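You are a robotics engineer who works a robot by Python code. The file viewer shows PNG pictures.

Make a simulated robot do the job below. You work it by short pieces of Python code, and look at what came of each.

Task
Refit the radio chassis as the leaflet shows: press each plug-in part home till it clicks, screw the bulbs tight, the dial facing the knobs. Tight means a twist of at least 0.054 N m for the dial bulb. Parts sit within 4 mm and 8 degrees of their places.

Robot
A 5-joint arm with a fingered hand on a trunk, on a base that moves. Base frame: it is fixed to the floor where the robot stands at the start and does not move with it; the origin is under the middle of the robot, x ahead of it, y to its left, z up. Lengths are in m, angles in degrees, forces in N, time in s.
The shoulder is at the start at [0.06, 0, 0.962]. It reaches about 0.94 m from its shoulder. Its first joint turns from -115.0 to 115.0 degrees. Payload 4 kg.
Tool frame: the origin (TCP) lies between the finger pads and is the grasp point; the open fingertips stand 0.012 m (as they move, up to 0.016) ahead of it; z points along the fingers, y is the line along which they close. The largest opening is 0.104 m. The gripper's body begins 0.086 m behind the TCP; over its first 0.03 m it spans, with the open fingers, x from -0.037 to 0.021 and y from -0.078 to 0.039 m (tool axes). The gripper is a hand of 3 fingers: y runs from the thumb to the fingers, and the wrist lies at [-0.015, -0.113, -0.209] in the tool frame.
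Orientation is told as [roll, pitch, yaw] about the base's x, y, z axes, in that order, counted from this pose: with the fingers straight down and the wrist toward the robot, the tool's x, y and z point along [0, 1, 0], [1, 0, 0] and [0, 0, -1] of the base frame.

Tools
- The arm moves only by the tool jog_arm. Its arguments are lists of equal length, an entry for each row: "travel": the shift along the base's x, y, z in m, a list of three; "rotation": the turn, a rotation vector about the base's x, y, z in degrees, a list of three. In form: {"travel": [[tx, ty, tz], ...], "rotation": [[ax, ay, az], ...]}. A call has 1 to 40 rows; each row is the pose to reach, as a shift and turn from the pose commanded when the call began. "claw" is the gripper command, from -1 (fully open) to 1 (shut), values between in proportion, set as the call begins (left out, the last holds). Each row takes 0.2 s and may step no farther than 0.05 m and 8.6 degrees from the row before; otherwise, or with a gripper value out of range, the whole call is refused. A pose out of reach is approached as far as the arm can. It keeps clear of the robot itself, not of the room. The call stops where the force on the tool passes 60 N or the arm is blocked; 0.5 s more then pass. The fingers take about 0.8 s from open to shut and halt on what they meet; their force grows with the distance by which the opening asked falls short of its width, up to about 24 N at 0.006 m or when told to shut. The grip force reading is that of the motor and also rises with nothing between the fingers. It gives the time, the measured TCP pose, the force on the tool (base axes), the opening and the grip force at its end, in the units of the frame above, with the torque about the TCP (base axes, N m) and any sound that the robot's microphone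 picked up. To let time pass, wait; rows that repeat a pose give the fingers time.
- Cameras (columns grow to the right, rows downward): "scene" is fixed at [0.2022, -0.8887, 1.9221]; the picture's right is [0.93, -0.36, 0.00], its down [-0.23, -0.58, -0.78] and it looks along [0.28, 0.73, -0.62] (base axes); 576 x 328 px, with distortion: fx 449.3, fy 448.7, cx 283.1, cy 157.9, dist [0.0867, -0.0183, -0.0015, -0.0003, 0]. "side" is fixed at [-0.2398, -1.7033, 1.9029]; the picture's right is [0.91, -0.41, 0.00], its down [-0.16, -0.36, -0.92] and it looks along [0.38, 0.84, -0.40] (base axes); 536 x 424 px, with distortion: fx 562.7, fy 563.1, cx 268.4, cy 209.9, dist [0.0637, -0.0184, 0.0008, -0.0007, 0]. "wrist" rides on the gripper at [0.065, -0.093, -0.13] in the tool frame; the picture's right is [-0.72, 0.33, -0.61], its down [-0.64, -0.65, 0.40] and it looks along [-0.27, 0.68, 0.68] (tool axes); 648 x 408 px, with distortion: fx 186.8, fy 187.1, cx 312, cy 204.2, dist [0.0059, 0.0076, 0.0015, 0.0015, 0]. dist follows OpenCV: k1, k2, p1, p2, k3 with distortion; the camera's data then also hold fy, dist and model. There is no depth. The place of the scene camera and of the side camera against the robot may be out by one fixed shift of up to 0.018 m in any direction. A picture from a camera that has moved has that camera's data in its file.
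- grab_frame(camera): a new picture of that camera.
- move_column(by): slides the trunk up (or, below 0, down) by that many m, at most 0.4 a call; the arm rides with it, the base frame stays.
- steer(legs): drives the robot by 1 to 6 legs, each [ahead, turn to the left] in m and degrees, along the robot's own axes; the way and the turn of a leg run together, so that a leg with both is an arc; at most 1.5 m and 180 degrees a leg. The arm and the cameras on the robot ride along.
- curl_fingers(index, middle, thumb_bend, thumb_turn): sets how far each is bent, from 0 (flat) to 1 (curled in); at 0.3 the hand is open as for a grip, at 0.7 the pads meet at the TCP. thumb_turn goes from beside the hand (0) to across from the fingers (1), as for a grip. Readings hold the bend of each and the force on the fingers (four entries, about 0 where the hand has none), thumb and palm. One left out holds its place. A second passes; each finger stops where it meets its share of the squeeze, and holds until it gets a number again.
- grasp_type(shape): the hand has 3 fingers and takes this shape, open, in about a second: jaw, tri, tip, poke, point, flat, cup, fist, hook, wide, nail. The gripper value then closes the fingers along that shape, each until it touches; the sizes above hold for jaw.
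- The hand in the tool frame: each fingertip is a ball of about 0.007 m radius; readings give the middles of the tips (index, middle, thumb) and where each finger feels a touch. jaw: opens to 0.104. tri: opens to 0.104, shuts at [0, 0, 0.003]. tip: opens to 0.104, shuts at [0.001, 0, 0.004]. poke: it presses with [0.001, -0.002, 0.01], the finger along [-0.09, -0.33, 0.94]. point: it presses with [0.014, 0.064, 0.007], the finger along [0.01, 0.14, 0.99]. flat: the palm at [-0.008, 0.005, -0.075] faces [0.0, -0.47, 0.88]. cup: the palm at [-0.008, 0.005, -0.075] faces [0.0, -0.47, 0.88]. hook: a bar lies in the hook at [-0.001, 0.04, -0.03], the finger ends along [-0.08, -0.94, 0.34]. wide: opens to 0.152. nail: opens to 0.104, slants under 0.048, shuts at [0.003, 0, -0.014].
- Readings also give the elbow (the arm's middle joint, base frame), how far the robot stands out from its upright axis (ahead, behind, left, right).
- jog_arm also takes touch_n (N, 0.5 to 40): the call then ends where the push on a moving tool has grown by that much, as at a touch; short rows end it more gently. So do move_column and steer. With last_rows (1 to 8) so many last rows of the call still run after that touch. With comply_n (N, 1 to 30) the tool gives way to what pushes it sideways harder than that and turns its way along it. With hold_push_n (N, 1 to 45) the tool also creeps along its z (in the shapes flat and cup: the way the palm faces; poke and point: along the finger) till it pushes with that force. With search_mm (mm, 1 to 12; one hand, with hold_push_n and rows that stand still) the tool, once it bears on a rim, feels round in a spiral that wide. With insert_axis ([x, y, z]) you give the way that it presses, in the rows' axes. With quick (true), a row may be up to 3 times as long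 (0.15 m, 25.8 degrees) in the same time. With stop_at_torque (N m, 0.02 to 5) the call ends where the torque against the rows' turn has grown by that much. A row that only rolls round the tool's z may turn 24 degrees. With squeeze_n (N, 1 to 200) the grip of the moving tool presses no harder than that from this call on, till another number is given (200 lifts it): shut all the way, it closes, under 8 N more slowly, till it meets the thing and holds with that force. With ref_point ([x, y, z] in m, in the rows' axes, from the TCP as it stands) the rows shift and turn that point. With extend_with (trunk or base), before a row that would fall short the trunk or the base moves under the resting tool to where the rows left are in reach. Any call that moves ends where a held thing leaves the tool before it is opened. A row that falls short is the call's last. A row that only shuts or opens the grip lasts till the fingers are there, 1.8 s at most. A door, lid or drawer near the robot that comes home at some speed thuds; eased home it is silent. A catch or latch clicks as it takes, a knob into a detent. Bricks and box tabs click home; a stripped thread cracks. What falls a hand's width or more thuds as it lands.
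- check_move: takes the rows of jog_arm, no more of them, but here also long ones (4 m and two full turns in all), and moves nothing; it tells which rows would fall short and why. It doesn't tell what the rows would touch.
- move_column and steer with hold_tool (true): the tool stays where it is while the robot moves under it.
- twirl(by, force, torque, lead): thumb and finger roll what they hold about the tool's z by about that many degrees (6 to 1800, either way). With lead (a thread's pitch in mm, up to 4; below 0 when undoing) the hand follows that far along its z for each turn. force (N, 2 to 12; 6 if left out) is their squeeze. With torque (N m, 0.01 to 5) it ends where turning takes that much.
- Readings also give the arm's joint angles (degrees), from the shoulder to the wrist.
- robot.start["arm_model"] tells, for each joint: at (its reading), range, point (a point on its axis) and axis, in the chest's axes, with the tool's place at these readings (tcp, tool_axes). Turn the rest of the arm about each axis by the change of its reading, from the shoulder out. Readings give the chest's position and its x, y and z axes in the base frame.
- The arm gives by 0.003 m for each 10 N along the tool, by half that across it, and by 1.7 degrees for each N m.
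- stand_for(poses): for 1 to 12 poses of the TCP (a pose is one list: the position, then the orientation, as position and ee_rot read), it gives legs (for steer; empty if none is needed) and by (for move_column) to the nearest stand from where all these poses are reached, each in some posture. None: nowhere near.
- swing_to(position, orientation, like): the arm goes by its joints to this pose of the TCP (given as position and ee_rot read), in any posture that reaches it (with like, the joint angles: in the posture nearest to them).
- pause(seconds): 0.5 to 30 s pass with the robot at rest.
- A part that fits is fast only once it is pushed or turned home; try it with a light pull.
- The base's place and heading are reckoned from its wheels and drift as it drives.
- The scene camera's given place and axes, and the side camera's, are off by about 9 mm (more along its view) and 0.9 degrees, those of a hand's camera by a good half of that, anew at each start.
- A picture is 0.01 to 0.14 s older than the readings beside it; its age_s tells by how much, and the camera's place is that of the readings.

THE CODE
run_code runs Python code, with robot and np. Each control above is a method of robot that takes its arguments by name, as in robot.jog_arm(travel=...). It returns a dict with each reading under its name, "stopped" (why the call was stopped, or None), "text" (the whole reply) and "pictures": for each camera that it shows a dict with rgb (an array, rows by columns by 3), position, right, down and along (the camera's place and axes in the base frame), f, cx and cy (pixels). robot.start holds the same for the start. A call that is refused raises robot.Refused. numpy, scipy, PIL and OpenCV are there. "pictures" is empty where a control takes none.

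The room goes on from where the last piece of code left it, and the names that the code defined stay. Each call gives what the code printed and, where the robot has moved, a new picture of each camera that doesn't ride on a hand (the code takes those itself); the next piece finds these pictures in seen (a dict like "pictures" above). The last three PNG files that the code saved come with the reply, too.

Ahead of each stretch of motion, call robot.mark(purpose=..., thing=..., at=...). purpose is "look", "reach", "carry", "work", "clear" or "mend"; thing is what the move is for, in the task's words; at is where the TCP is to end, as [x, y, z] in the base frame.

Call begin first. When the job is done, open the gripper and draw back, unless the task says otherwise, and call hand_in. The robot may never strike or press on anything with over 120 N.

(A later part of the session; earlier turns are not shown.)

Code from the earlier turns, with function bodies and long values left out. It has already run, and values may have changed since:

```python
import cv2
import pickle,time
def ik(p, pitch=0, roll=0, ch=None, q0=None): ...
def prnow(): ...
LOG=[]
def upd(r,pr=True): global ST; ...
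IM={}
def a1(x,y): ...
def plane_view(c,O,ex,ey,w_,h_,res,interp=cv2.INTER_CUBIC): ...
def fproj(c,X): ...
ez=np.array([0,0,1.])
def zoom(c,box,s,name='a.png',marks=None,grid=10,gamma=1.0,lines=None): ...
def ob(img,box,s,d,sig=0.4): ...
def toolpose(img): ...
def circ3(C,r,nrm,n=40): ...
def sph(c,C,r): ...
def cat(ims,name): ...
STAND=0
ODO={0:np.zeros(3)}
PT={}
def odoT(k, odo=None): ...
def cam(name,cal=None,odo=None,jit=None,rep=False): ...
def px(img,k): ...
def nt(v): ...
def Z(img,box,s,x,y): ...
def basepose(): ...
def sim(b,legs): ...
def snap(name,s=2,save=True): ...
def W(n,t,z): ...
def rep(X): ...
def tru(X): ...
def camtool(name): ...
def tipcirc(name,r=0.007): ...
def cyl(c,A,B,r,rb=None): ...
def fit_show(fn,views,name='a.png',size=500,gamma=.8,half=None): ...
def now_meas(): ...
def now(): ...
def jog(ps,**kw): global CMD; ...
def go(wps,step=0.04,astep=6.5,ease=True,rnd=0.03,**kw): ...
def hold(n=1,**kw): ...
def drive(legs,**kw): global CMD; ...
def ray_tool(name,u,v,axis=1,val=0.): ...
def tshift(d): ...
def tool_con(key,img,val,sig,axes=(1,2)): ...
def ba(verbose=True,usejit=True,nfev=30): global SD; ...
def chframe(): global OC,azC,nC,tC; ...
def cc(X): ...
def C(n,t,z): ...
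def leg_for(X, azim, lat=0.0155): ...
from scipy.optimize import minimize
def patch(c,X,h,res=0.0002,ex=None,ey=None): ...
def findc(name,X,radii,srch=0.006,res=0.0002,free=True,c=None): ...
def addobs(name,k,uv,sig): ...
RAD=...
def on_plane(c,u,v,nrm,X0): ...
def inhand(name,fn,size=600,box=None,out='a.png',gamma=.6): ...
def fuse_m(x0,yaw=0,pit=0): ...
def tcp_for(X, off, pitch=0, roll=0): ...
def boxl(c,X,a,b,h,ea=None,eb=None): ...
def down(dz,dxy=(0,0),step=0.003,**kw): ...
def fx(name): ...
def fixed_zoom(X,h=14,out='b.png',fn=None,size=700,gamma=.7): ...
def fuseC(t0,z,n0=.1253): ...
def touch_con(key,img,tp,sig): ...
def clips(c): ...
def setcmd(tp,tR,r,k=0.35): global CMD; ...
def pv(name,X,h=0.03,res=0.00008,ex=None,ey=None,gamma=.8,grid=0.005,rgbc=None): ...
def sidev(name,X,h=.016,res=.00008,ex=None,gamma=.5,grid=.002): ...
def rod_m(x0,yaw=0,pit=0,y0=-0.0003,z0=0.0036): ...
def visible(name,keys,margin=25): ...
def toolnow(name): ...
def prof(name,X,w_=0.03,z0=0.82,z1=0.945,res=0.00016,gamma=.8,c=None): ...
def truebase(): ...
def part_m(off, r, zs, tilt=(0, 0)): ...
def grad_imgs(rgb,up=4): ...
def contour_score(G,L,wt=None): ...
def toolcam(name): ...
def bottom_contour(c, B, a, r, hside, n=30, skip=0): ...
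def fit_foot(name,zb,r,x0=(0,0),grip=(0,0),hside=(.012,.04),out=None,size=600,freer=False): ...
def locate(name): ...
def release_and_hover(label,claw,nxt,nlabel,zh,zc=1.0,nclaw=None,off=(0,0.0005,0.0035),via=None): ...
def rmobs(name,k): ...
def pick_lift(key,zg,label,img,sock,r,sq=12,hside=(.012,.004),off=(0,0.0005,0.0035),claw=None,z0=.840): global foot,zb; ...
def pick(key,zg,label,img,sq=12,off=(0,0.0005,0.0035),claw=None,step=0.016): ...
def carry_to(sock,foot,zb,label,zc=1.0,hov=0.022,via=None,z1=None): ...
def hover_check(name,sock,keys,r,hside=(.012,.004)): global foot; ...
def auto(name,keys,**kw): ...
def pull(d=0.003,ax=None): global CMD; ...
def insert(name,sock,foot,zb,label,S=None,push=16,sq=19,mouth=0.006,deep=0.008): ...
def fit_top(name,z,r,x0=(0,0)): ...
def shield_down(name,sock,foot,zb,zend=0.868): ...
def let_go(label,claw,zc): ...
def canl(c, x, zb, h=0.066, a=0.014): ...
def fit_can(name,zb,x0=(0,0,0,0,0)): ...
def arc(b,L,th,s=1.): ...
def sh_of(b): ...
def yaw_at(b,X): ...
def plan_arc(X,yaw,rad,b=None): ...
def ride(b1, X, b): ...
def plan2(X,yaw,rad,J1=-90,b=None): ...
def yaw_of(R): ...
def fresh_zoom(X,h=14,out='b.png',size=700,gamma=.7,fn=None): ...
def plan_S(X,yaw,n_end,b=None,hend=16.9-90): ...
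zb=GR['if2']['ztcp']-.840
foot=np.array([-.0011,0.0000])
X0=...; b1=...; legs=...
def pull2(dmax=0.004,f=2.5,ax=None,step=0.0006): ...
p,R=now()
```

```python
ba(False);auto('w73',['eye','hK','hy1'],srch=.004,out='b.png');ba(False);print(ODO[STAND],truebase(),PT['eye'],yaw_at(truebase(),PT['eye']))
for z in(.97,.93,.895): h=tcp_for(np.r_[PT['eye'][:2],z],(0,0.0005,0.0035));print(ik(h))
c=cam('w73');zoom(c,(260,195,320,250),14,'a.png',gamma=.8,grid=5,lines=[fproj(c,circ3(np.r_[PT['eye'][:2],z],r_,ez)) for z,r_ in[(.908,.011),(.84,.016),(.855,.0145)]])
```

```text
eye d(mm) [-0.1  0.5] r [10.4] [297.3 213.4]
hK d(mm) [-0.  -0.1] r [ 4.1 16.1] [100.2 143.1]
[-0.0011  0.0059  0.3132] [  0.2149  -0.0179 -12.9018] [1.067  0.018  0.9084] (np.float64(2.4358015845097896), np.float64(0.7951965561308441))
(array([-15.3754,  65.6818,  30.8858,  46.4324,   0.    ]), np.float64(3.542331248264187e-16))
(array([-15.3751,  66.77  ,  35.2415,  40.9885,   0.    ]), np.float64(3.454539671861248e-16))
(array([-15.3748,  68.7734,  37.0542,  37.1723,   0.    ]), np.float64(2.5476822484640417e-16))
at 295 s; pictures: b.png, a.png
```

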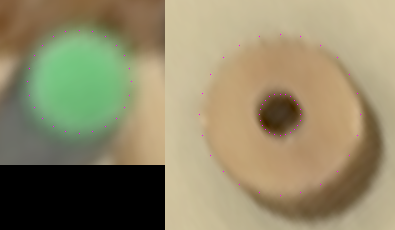

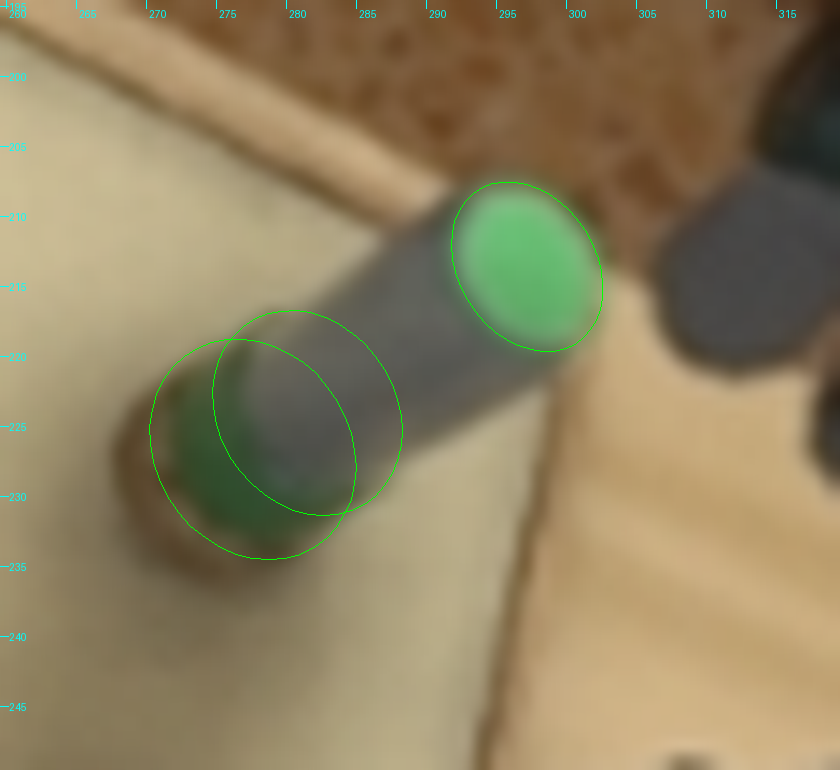

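```python
h=tcp_for(np.r_[PT['eye'][:2],.929],(0,0.0005,0.0035))
go([np.r_[h[:2]-[.008,0],.96],h],rnd=0.02,claw=.2,step=.03);time.sleep(.5)
snap('w74',save=False)
auto('w74',['eye','hB','hcap','hif1','hif2'],srch=.004,out='b.png');ba(False)
p,R=locate('w74');print(PT['eye'],R.T@(PT['eye']-p))
c=cam('w74');zoom(c,(245,210,325,290),11,'a.png',gamma=.8,grid=5,lines=[fproj(c,circ3(np.r_[PT['eye'][:2],z],r_,ez)) for z,r_ in[(.908,.0105),(.9,.0125),(.84,.014),(.855,.014)]])
```

```text
t 297.0 p [1.0676, 0.0075, 0.9342] e [0.0, 0.2, 2.0] F [-0.3, 1.2, 0.1] T [-0.01, 0.0, 0.0] w 0.0394 g 0.1 ff [0.0, 0.0, 0.1, 0.0, 0.0, 0.1] stop None ["joints allow a turn about the tool's z of: [0.0, 0.0]"]
eye d(mm) [ 1.  -1.8] r [10.6] [299.2 243.5]
hB d(mm) [-0.  -0.3] r [ 4.5 16.2] [ 89.7 192. ]
hcap d(mm) [ 0.3 -0.9] r [ 4.5 16. ] [198.  230.8]
hif1 d(mm) [-0.2 -0.8] r [ 4.8 16.2] [150.2 315.1]
hif2 d(mm) [-0.8 -1.2] r [ 4.3 15.8] [249.2 331.3]
[1.0672 0.0177 0.9084] [-0.0016  0.0015  0.0261]
at 297 s; pictures: scene, side, b.png, a.png
```

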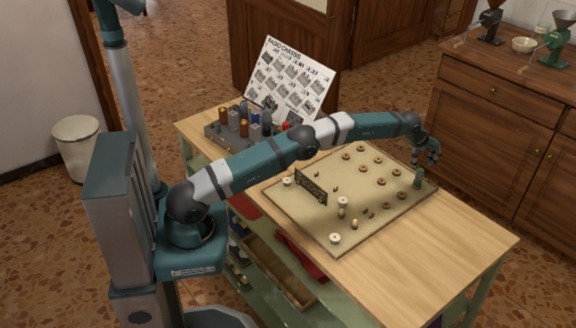

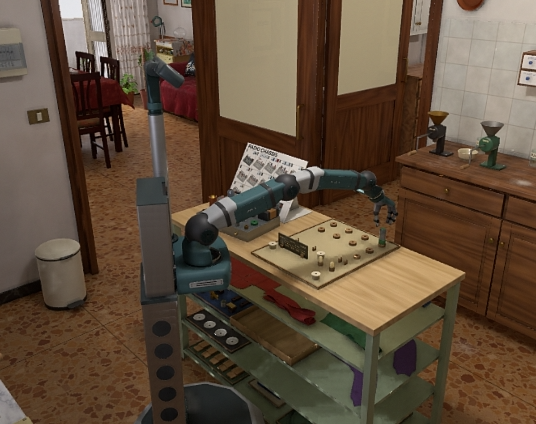

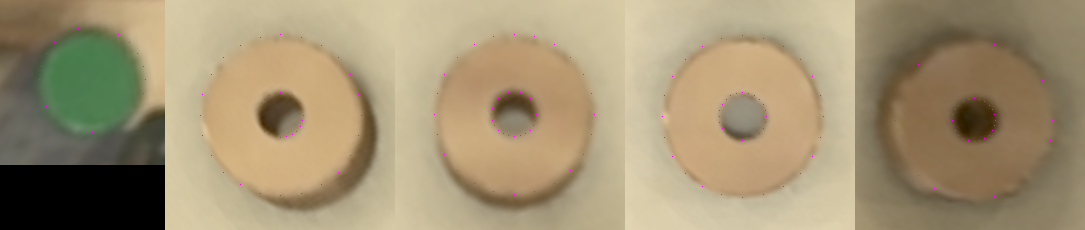

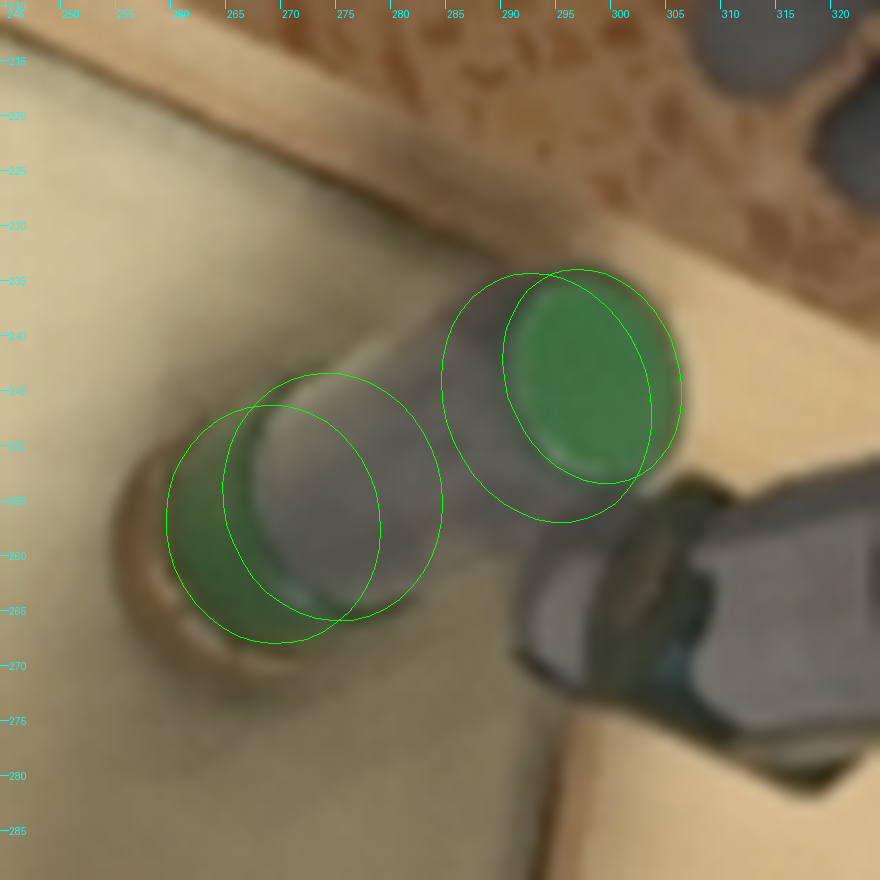

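```python
pick_lift('eye',0.890,'green magic eye','w74','green',.0145,sq=11,hside=(.012,.004));print(zb)
```

```text
corr [ 0.0005 -0.0007 -0.0014]
t 298.0 p [1.0673, 0.0052, 0.8948] e [-0.1, 0.2, 2.0] F [0.2, 1.2, -0.6] T [-0.02, -0.01, 0.03] w 0.0394 g 0.0 ff [0.0, 0.0, 0.0, 0.0, 0.0, 0.1] stop None ["joints allow a turn about the tool's z of: [0.0, 0.0]"]
t 299.3 p [1.0672, 0.0053, 0.8948] e [-0.1, 0.2, 2.0] F [0.0, -0.1, 0.0] T [0.01, 0.0, -0.03] w 0.019 g 10.9 ff [4.5, 4.2, 0.0, 0.0, 8.6, 0.0] stop None ['mean force: [0.13, -0.06, 0.06]', 'touch: [[0.0066, 0.012, 0.0045], [-0.0061, 0.011, 0.0042], [0.0007, -0.0133, 0.0031]]', "joints allow a turn about the tool's z of: [0.0, 0.0]"]
[[0.009, 0.0162, 0.0039], [-0.0088, 0.0153, 0.0042], [-0.0002, -0.019, 0.0028]]
{'top': array([ 0.0005,  0.0011, -0.014 ]), 'ztcp': np.float64(0.8944081481824124)}
t 300.6 p [1.0677, 0.0072, 0.9231] e [-0.1, 0.2, 2.0] F [0.2, -0.4, 0.1] T [-0.01, -0.01, 0.0] w 0.0181 g 11.1 ff [6.3, 4.7, 0.0, 0.0, 10.8, 0.0] stop None ['touch: [[0.0071, 0.0106, 0.0049], [-0.0051, 0.0115, 0.0044], [0.0015, -0.0138, 0.0033]]', "joints allow a turn about the tool's z of: [0.0, 0.0]"]
foot [-0.0002  0.0013  0.0147] [-0.0007  0.001   0.0147]
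0.054408148182412464
at 301 s; pictures: scene, side, a.png
```

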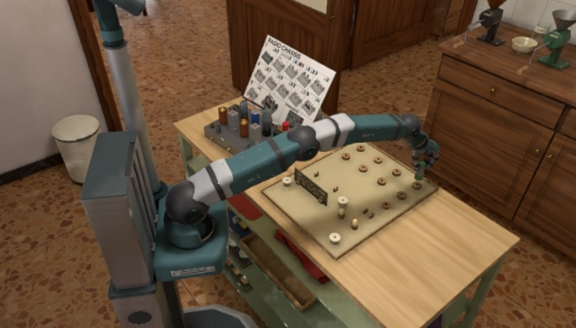

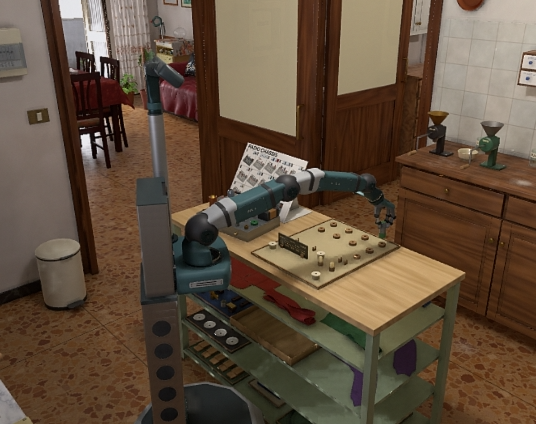

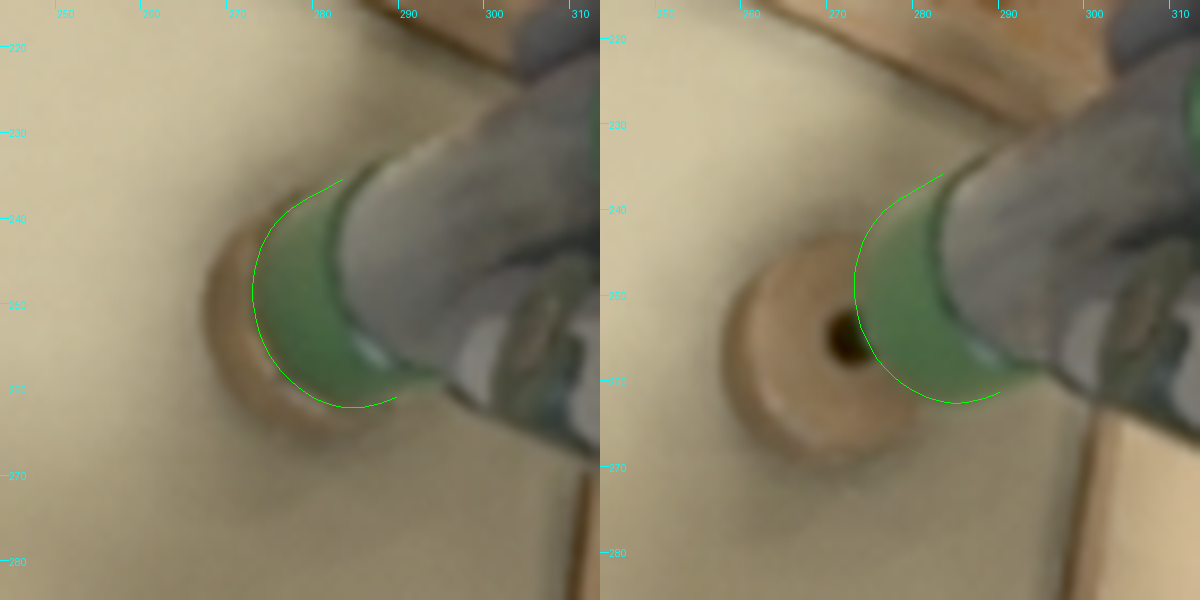

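```python
carry_to('green',foot,zb,'green magic eye',zc=.985,hov=0.021,via=[W(.76,.03,1.0)],z1=0.96)
snap('w75',s=2);PT['if1s']=PT['white1']+[0,0,.0662];PT['if2s']=PT['white2']+[0,0,.0662];RAD['if1s']=RAD['if2s']=RAD['if1']
auto('w75',['bh1','bh2','knob1','hy1','hK'],srch=.006,out='b.png')
```

```text
t 304.5 p [0.638, 0.3521, 0.9568] e [-0.1, 0.0, 45.2] F [-0.5, -0.5, -0.3] T [0.01, -0.01, 0.02] w 0.0183 g 10.9 ff [6.3, 4.2, 0.0, 0.0, 10.3, 0.0] stop None ['touch: [[0.0075, 0.0119, 0.0043], [-0.007, 0.0096, 0.0042], [0.0008, -0.0131, 0.0022]]', "joints allow a turn about the tool's z of: [0.0, 0.0]"]
bh1 d(mm) [ 0.1 -0.3] r [4.4 9. ] [83.7 66.6]
bh2 d(mm) [-0.6  0.2] r [4.4 8.8] [239.4 289.4]
hy1 d(mm) [-2.   1.8] r [ 3.3 16.4] [386.7 284.6]
hK d(mm) [-3.2  1.7] r [ 3.2 16.1] [397.6 266. ]
at 304 s; pictures: scene, side, w75.png, b.png
```

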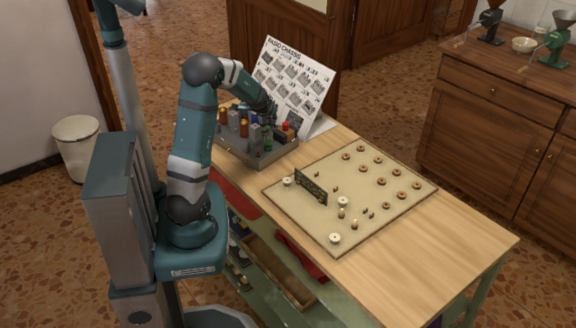

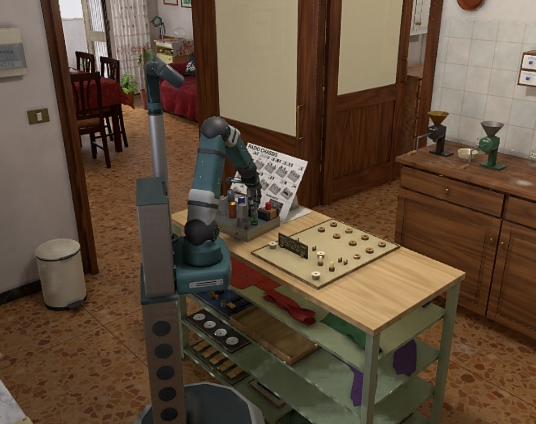

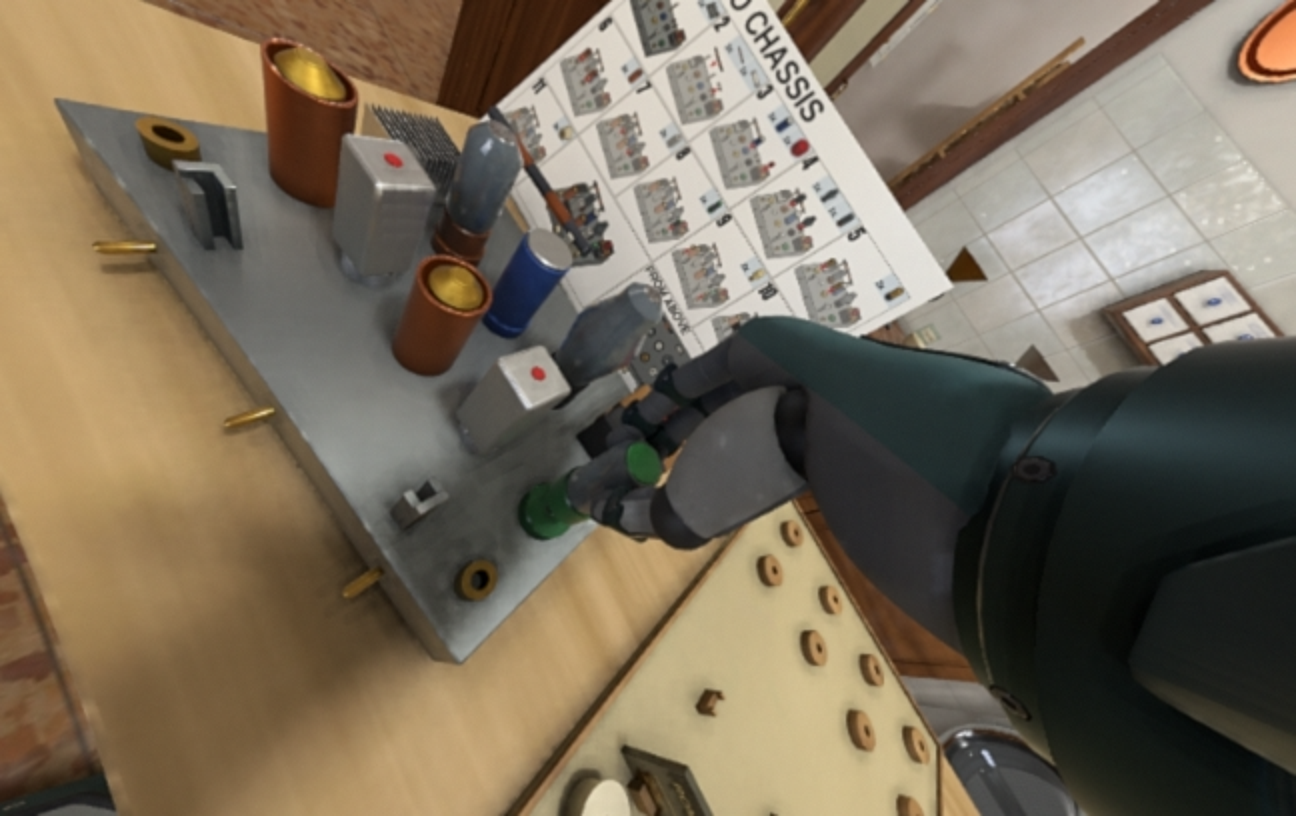

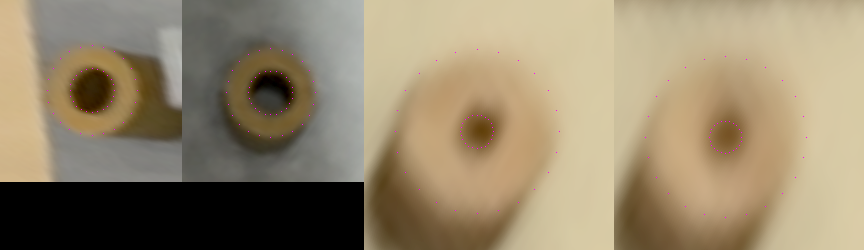

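```python
rmobs('w75','hy1');rmobs('w75','hK')
auto('w75',['if1s','if2s'],srch=.003,out='b.png');auto('w70',['if1s'],srch=.003,out='c.png');auto('w71',['if1s'],srch=.003,out='c.png');ba(False);chframe();print(PT['if1s']-PT['white1'],PT['if2s']-PT['white2'])
x,I=fit_foot('w75',zb,.0147,x0=foot,hside=(.012,.004));Y,rr=fit_top('w75',-.014,.0105,x0=(0,0));p,R=locate('w75');print('foot',x,'top',Y,rr,'socket',R.T@(PT['green']-p),'cmd-meas',R.T@(tru(now()[0])-p))
c=cam('w75');cat([I,zoom(c,(250,220,320,290),600/70,None,gamma=.6,lines=[fproj(c,circ3(PT['green'],.017,ez)),fproj(c,circ3(PT['green']-[0,0,.0115],.017,ez))])],'a.png')
```

```text
if1s d(mm) [0.1 0.5] r [3.7] [196.2  79.8]
if2s d(mm) [0.1 0.4] r [3.6] [268.6 186.4]
if1s d(mm) [0.7 0.3] r [3.7] [182.6 184.3]
if1s d(mm) [0.4 0.5] r [3.7] [196.1 154.3]
[0.0002 0.0001 0.0668] [-0.0001 -0.      0.0662]
foot [-0.0038  0.0068  0.0124] top [-0.0002  0.0015 -0.014 ] [0.0107] socket [-0.0003 -0.0001  0.0741] cmd-meas [ 0.0003 -0.0006 -0.0013]
at 304 s; pictures: b.png, c.png, a.png
```

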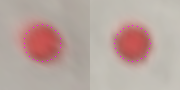

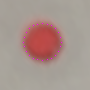

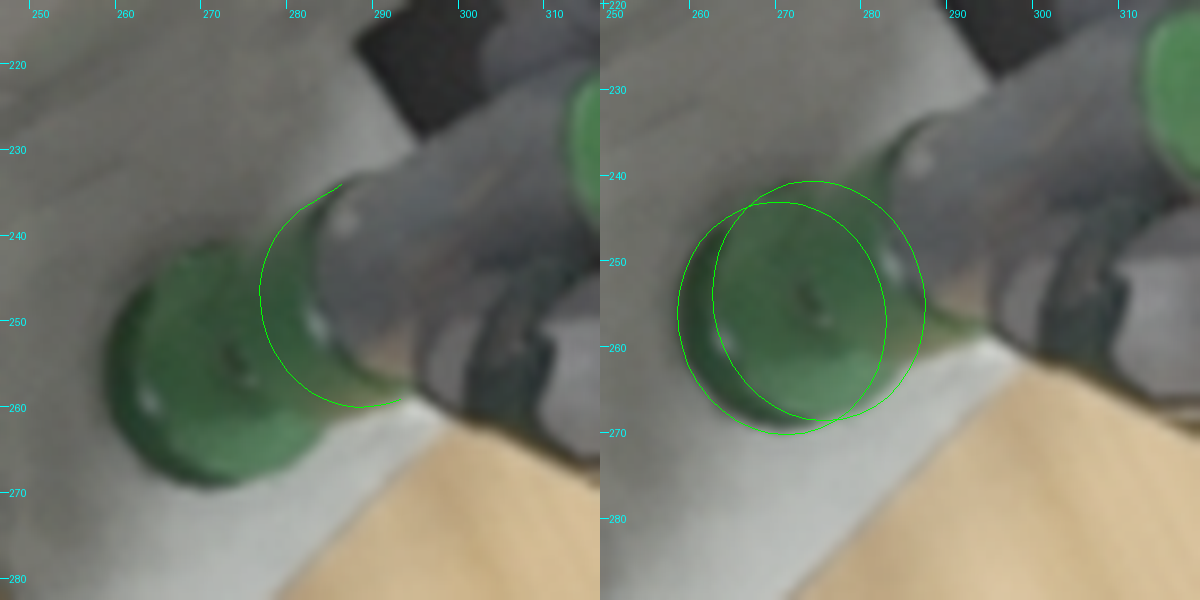

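```python
foot=np.array([-.0008,0.0002])
r=insert('w75','green',foot,zb,'green magic eye',push=16,sq=19)
```

```text
err [-0.0002  0.0003  0.    ] gap 0.019739872020949276
t 305.8 p [0.6368, 0.3521, 0.943] e [-0.1, 0.0, 45.2] F [-0.5, -0.3, 1.6] T [-0.04, 0.01, -0.01] w 0.0182 g 11.2 ff [5.7, 4.9, 0.0, 0.0, 10.6, 0.0] stop None ['touch: [[0.0074, 0.0119, 0.0038], [-0.0067, 0.0111, 0.0041], [0.0, -0.0132, 0.0023]]', "joints allow a turn about the tool's z of: [0.0, 0.0]"]
foot above socket 0.007326349937071264
t 307.1 p [0.6379, 0.3514, 0.9341] e [0.0, -0.4, 45.3] F [0.7, -0.8, 11.2] T [0.0, 0.0, 0.02] w 0.0167 g 19.5 ff [10.4, 10.8, 0.0, 0.0, 20.4, 0.0] stop None ['touch: [[0.0081, 0.0117, 0.0042], [-0.006, 0.0105, 0.005], [0.0002, -0.013, 0.0032]]', "joints allow a turn about the tool's z of: [0.0, 0.0]", 'heard: snap']
foot above socket -0.0015736500629286443 [[0.009, 0.0162, 0.0039], [-0.0092, 0.0153, 0.0038], [-0.0001, -0.0175, 0.0032]]
at 307 s; pictures: scene, side
```

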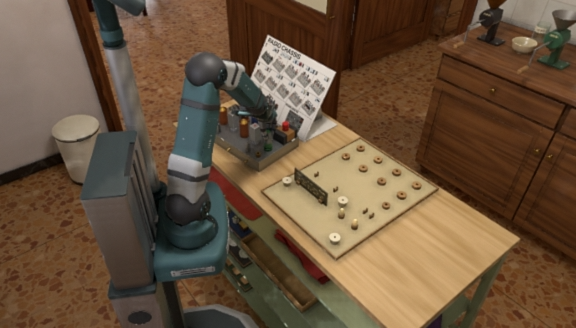

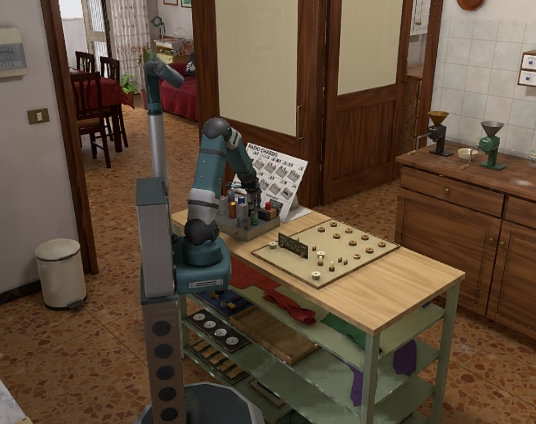

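```python
r=pull(0.003)
```

```text
t 308.1 p [0.637, 0.3509, 0.9365] e [0.0, -0.1, 45.3] F [1.1, -1.0, -2.6] T [0.02, -0.04, 0.01] w 0.0163 g 19.2 ff [9.7, 9.4, 0.0, 0.1, 17.7, 0.1] stop None ['mean force: [1.81, -0.78, -1.08]', 'touch: [[0.008, 0.0127, 0.0041], [-0.0059, 0.0116, 0.0052], [0.0005, -0.013, 0.0023]]', "joints allow a turn about the tool's z of: [0.0, 0.0]"]
pull: moved 0.0023999999999999577 force -1.08
at 308 s; pictures: scene, side
```

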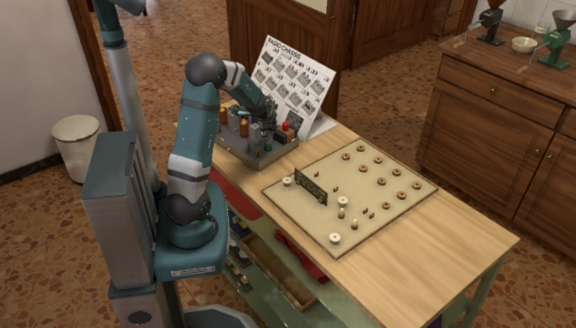

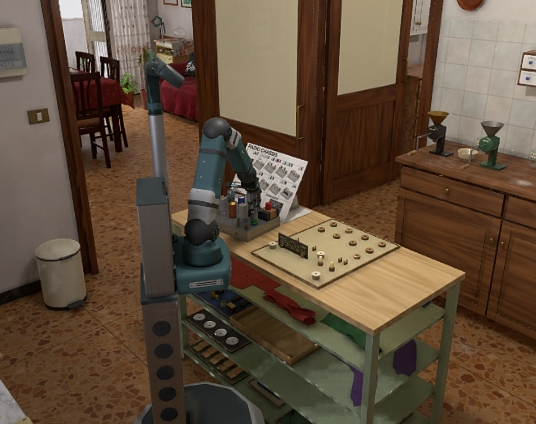

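```python
names=[]
for nm,c0 in IM.items():
    if 'stand' not in c0: continue
    c=cam(nm)
    for k in('bulb1','bulb2'):
        X=PT[k]-[0,0,.012];d=X-c['position']
        if d@c['along']<=0.02: continue
        u,v=fproj(c,X)[0]
        if 15<u<633 and 15<v<393: names.append((round(float(np.linalg.norm(d)),3),nm,k,int(u),int(v),round(float(np.degrees(np.arcsin(-d[2]/np.linalg.norm(d)))))))
names.sort();print(names[:24])
```

```text
[(0.128, 'w5', 'bulb1', 215, 282, 76), (0.128, 'w6', 'bulb1', 216, 282, 76), (0.128, 'w7', 'bulb1', 215, 283, 76), (0.128, 'w8', 'bulb1', 206, 283, 78), (0.133, 'w10', 'bulb1', 208, 281, 77), (0.133, 'w9', 'bulb1', 208, 282, 77), (0.147, 'w8', 'bulb2', 288, 332, 58), (0.148, 'w5', 'bulb2', 294, 331, 57), (0.148, 'w6', 'bulb2', 295, 331, 57), (0.148, 'w7', 'bulb2', 294, 331, 57), (0.152, 'w10', 'bulb2', 287, 328, 59), (0.152, 'w9', 'bulb2', 286, 329, 59), (0.163, 'w4', 'bulb1', 204, 287, 79), (0.18, 'w4', 'bulb2', 270, 326, 63), (0.256, 'w11', 'bulb1', 180, 297, 83), (0.264, 'w3', 'bulb2', 155, 305, 87), (0.266, 'w11', 'bulb2', 229, 324, 73), (0.27, 'w3', 'bulb1', 79, 282, 77), (0.28, 'g_sh2', 'bulb1', 340, 207, 36), (0.285, 'w26', 'bulb1', 374, 382, 38), (0.305, 'w60', 'bulb1', 326, 217, 41), (0.317, 'w68', 'bulb1', 215, 328, 75), (0.319, 'g_sh2', 'bulb2', 367, 222, 31), (0.337, 'w68', 'bulb2', 253, 348, 65)]
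at 308 s; pictures: none, as the robot has not moved
```

```python
ims=[]
for nm,k,h in[('w8','bulb1',30),('w8','bulb2',30),('w10','bulb2',30)]:
    c=cam(nm);u,v=fproj(c,PT[k]-[0,0,.012])[0].astype(int);ims.append(zoom(c,(u-h,v-h,u+h,v+h),500/2/h,None,gamma=.9,marks=fproj(c,np.array([PT[k],np.r_[PT[k][:2],.84]]))))
cat(ims,'a.png');ims=[]
for nm,k,h in[('w26','bulb1',20),('w70','bulb1',16),('w64','bulb1',16),('w68','bulb2',18)]:
    c=cam(nm);u,v=fproj(c,PT[k]-[0,0,.012])[0].astype(int);ims.append(zoom(c,(u-h,v-h,u+h,v+h),400/2/h,None,gamma=.9))
cat(ims,'b.png');fresh_zoom((PT['bulb1']+PT['bulb2'])/2-[0,0,.015],h=16,out='c.png',gamma=.9)
```

```text
at 308 s; pictures: a.png, b.png, c.png
```

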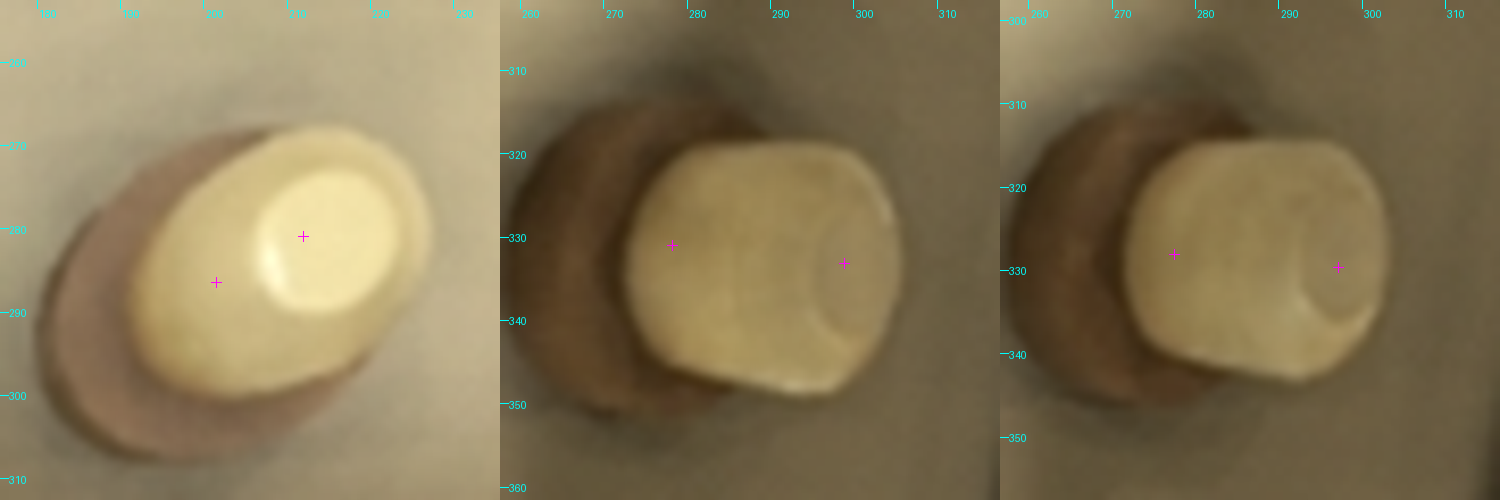

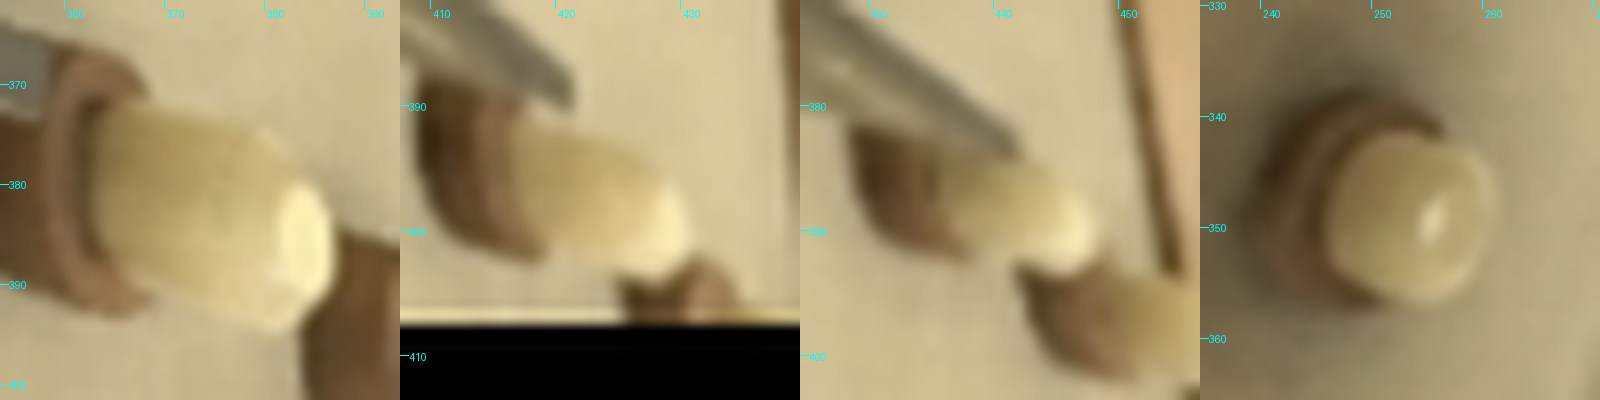

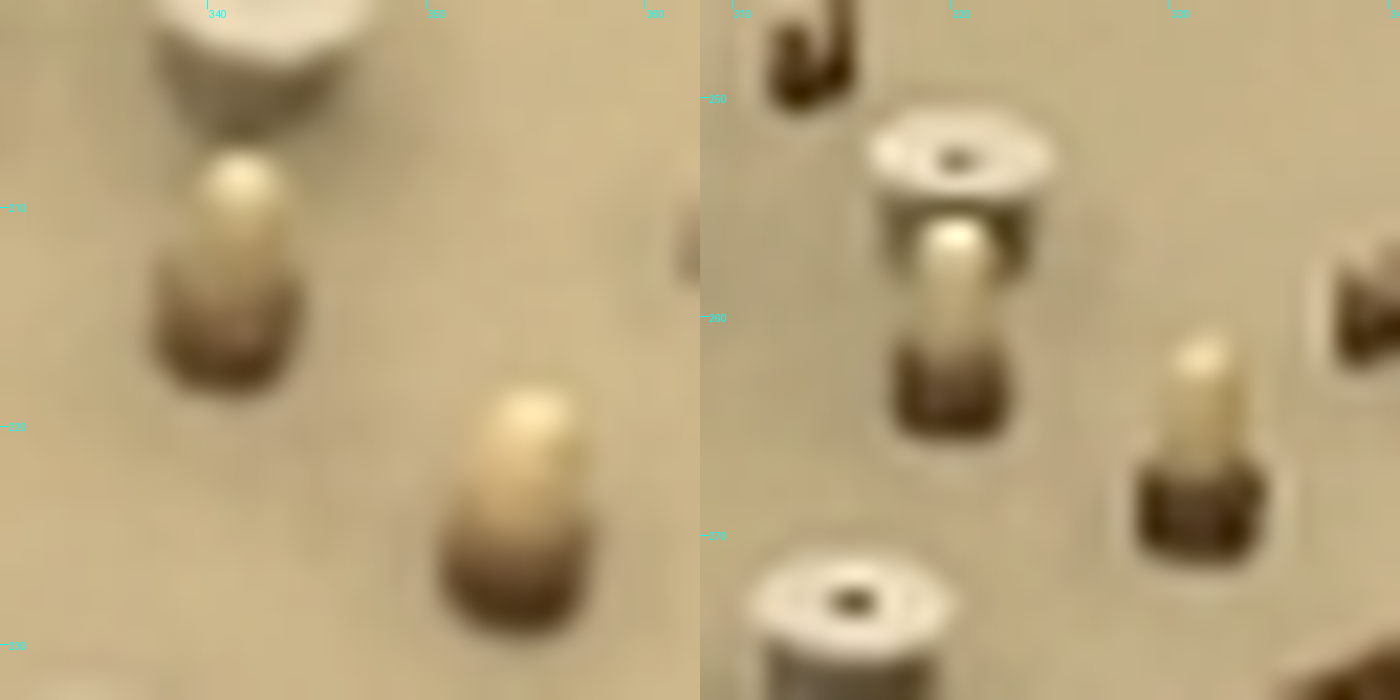

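```python
def rev_sil(c,B,ax,prof,n=40):
    # silhouette (convex hull) of a body of revolution, prof=[(h,r)...]
    P_=np.vstack([fproj(c,circ3(B+ax*h,r,ax)) for h,r in prof]).astype(np.float32)
    H=cv2.convexHull(P_)[:,0,:].astype(float);H=np.vstack([H,H[:1]]);d=np.r_[0,np.cumsum(np.linalg.norm(np.diff(H,axis=0),axis=1))]
    s=np.linspace(0,d[-1],n*2);return np.c_[np.interp(s,d,H[:,0]),np.interp(s,d,H[:,1])]
import cv2
views={'bulb1':['w8','w5','w26','w68','w11'],'bulb2':['w8','w10','w68','w11','w3']}
GG={n:grad_imgs(IM[n]['rgb']) for n in set(sum(views.values(),[]))};CC={n:cam(n) for n in GG}
def bl(x,k,n):
    i=0 if k=='bulb1' else 2;B=np.r_[PT[k][:2]+x[i:i+2]/1000,.840+x[4]/1000]
    return [rev_sil(CC[n],B,ez,[(0,x[5]/1000),(x[6]/1000,x[5]/1000),(x[7]/1000,x[8]/1000)])]
f=lambda x:-sum(contour_score(GG[n],bl(x,k,n)) for k in views for n in views[k])
x0=np.array([0,0,0,0,1,8,20,26,4.5]);s=minimize(f,x0,method='Powell',options=dict(xtol=.02,maxiter=6));print(s.x)
ims=[]
for k in views:
    for n in views[k][:3]:
        L=bl(s.x,k,n);m=L[0].mean(0).astype(int);h=int(np.ptp(L[0],axis=0).max()*.75);ims.append(zoom(CC[n],(m[0]-h,m[1]-h,m[0]+h,m[1]+h),300/2/h,None,lines=L,grid=0))
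cat(ims,'a.png');BX=s.x
```

```text
[ 0.3925 -0.2831  0.3224 -0.3524  1.0489  7.396  19.2146 22.6841  5.6175]
at 308 s; pictures: a.png
```

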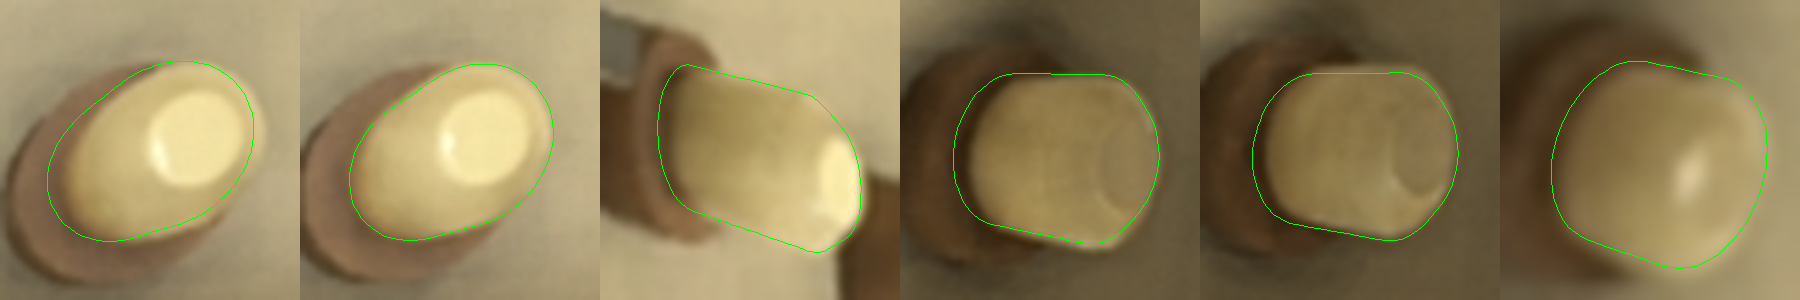

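```python
last=None
for l in LOG:
    if 'fingertips' in l and 'shape' in l:
        key=(l['shape'],round(l['width'],2))
        if key!=last and l['time_s']<100: print(l['time_s'],l['shape'],l['width'],l['bend'],l['fingertips'])
        last=key
print([(n,c['st']['shape'],c['st']['width']) for n,c in IM.items() if 'st' in c and c['st'].get('shape') in('tip','nail')])
print(robot.start['arm_model'].keys() if hasattr(robot.start['arm_model'],'keys') else '')
```

```text
2.9 jaw 0.1036 [0.3, 0.3, 0.3, 0.97] [[0.0064, 0.0581, 0.0033], [-0.0107, 0.0585, 0.0045], [-0.0007, -0.0586, 0.002]]
10.4 tip 0.0978 [0.31, 0.9, 0.3, 0.97] [[-0.0004, 0.0584, 0.0021], [-0.0095, -0.0044, -0.0421], [-0.0007, -0.0586, 0.002]]
14.5 tip 0.0393 [0.53, 0.93, 0.55, 1.0] [[0.0003, 0.0275, 0.0038], [-0.0097, -0.0044, -0.0465], [-0.0003, -0.0293, 0.0035]]
16.0 tip 0.0322 [0.56, 0.93, 0.58, 1.0] [[-0.0004, 0.0241, 0.0033], [-0.0097, -0.0044, -0.0465], [-0.0004, -0.0235, 0.0031]]
18.8 tip 0.0035 [0.71, 0.95, 0.67, 1.0] [[0.0021, 0.0028, 0.0031], [-0.0097, -0.004, -0.0497], [0.0005, -0.0071, 0.0018]]
19.6 tip 0.0083 [0.67, 0.93, 0.67, 1.0] [[0.0009, 0.0105, 0.0035], [-0.0089, -0.004, -0.0482], [-0.0007, -0.0127, 0.0032]]
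20.2 tip 0.0163 [0.63, 0.93, 0.64, 1.0] [[-0.0002, 0.0142, 0.004], [-0.0088, -0.0037, -0.0465], [-0.0008, -0.0159, 0.0031]]
22.2 tip 0.0057 [0.7, 0.96, 0.66, 1.0] [[0.0017, 0.0062, 0.0032], [-0.0096, -0.0026, -0.0509], [0.001, -0.013, 0.0025]]
24.0 tip 0.0031 [0.67, 0.96, 0.68, 1.0] [[0.0014, 0.0093, 0.0047], [-0.0096, -0.0026, -0.0509], [-0.0001, -0.0111, 0.0026]]
37.6 tip 0.0125 [0.63, 0.93, 0.65, 1.0] [[0.0002, 0.0146, 0.004], [-0.0097, -0.0044, -0.0465], [0.0017, -0.0138, 0.003]]
41.4 tip 0.0042 [0.69, 0.96, 0.65, 1.0] [[0.0011, 0.006, 0.0047], [-0.0092, -0.0039, -0.0519], [0.0, -0.0152, 0.0031]]
44.8 tip 0.0215 [0.6, 0.94, 0.61, 1.0] [[0.0, 0.0185, 0.0052], [-0.0074, -0.0035, -0.048], [-0.0002, -0.0207, 0.0027]]
49.4 jaw 0.0968 [0.33, 0.33, 0.34, 0.98] [[0.0048, 0.0545, 0.0039], [-0.0121, 0.0555, 0.0043], [0.0004, -0.0592, 0.0011]]
51.1 jaw 0.0331 [0.59, 0.57, 0.57, 1.0] [[0.0058, 0.0231, 0.0033], [-0.011, 0.0228, 0.0035], [-0.0004, -0.0236, 0.003]]
52.5 jaw 0.0198 [0.61, 0.61, 0.63, 1.0] [[0.0059, 0.0167, 0.0044], [-0.0111, 0.0173, 0.0039], [0.0003, -0.0193, 0.003]]
53.6 jaw 0.0043 [0.68, 0.68, 0.69, 1.0] [[0.0054, 0.0089, 0.0044], [-0.0113, 0.0105, 0.004], [0.0002, -0.0109, 0.0031]]
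64.7 jaw 0.0263 [0.59, 0.59, 0.6, 1.0] [[0.0062, 0.0216, 0.0027], [-0.0107, 0.0208, 0.0036], [-0.0002, -0.0235, 0.0034]]
71.7 tri 0.1021 [0.31, 0.31, 0.3, 0.97] [[0.0095, 0.0583, 0.003], [-0.009, 0.0579, 0.0039], [0.0006, -0.0589, 0.0014]]
77.3 tri 0.0495 [0.51, 0.51, 0.51, 1.0] [[0.009, 0.0307, 0.0039], [-0.0092, 0.0326, 0.0046], [0.0001, -0.033, 0.0028]]
80.4 tri 0.0235 [0.62, 0.61, 0.59, 1.0] [[0.0099, 0.0175, 0.0038], [-0.008, 0.0187, 0.0044], [0.0002, -0.0214, 0.0039]]
90.8 tri 0.042 [0.53, 0.54, 0.54, 1.0] [[0.0076, 0.0278, 0.004], [-0.009, 0.0281, 0.004], [0.0005, -0.0293, 0.0029]]
97.8 tri 0.0186 [0.64, 0.65, 0.62, 1.0] [[0.0092, 0.0145, 0.0041], [-0.0084, 0.0153, 0.0029], [0.0, -0.0178, 0.0031]]
[('w3', 'tip', 0.0393), ('w4', 'tip', 0.0322), ('w5', 'tip', 0.0035), ('w6', 'tip', 0.0083), ('w7', 'tip', 0.0163), ('w8', 'tip', 0.0057), ('w9', 'tip', 0.0118), ('w10', 'tip', 0.0031), ('w11', 'tip', 0.0026), ('w12', 'tip', 0.0026), ('w13', 'tip', 0.0026), ('w14', 'tip', 0.0049), ('w15', 'tip', 0.0), ('w16', 'tip', 0.0018), ('w17', 'tip', 0.0018), ('w18', 'tip', 0.0044), ('w19', 'tip', 0.0125), ('w20', 'tip', 0.0134), ('w21', 'tip', 0.0042), ('w22', 'tip', 0.0035), ('w23', 'tip', 0.0036), ('w24', 'tip', 0.0215)]
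dict_keys(['at', 'range', 'point', 'axis', 'slides', 'tcp', 'tool_axes'])
at 308 s; pictures: none, as the robot has not moved
```

```python
let_go('green magic eye',0.38,.985);p,R=now()
h=tcp_for(np.r_[PT['bulb1'][:2],.888],(0,0,0.0035))
robot.mark(purpose='reach',thing='dial bulb',at=(h-[0,0,.034]).tolist())
go([np.r_[p[:2],.98],np.r_[rep(W(.71,0,1))[:2],.97],np.r_[h[:2],.94],h],rnd=0.025)
r=upd(robot.grasp_type(shape='tip'));time.sleep(.3)
snap('w76',s=2);auto('w76',['knob1','knob2','knob3','hy1','hy2','hif1'],srch=.004,out='b.png')
```

```text
t 309.3 p [0.6365, 0.3524, 0.937] e [0.0, -0.1, 45.3] F [-0.3, 0.4, -0.3] T [-0.02, 0.02, 0.0] w 0.0311 g 0.0 ff [0.1, 0.0, 0.0, 0.0, 0.1, 0.0] stop None ['mean force: [0.37, 0.01, -0.67]', "joints allow a turn about the tool's z of: [0.0, 0.0]"]
t 312.4 p [0.7537, -0.0266, 0.8918] e [0.0, 0.1, -0.5] F [-0.4, 0.1, 0.1] T [0.02, 0.04, 0.01] w 0.0306 g 0.0 ff [0.0, 0.1, 0.2, 0.0, 0.0, 0.0] stop None ["joints allow a turn about the tool's z of: [0.0, 0.0]"]
t 313.3 p [0.7537, -0.0267, 0.8921] e [0.0, 0.0, -0.4] F [0.0, 0.2, -0.2] T [0.0, 0.01, -0.01] w 0.0924 g 0.0 ff [0.0, 0.0, 0.0, 0.0, 0.1, 0.0] stop None []
knob2 d(mm) [-0.2  1.9] r [ 2.5 17.2] [267.9 201.7]
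knob3 d(mm) [-0.9  0.9] r [ 2.8 17.1] [328.1 355.5]
hy1 d(mm) [0.3 3. ] r [ 4.  16.3] [180.2  36. ]
hy2 d(mm) [-1.5  1.6] r [ 3.2 16.3] [245.7  85.6]
hif1 d(mm) [-2.2  1.9] r [ 3.5 16.1] [293.5 121.3]
at 314 s; pictures: scene, side, w76.png, b.png
```

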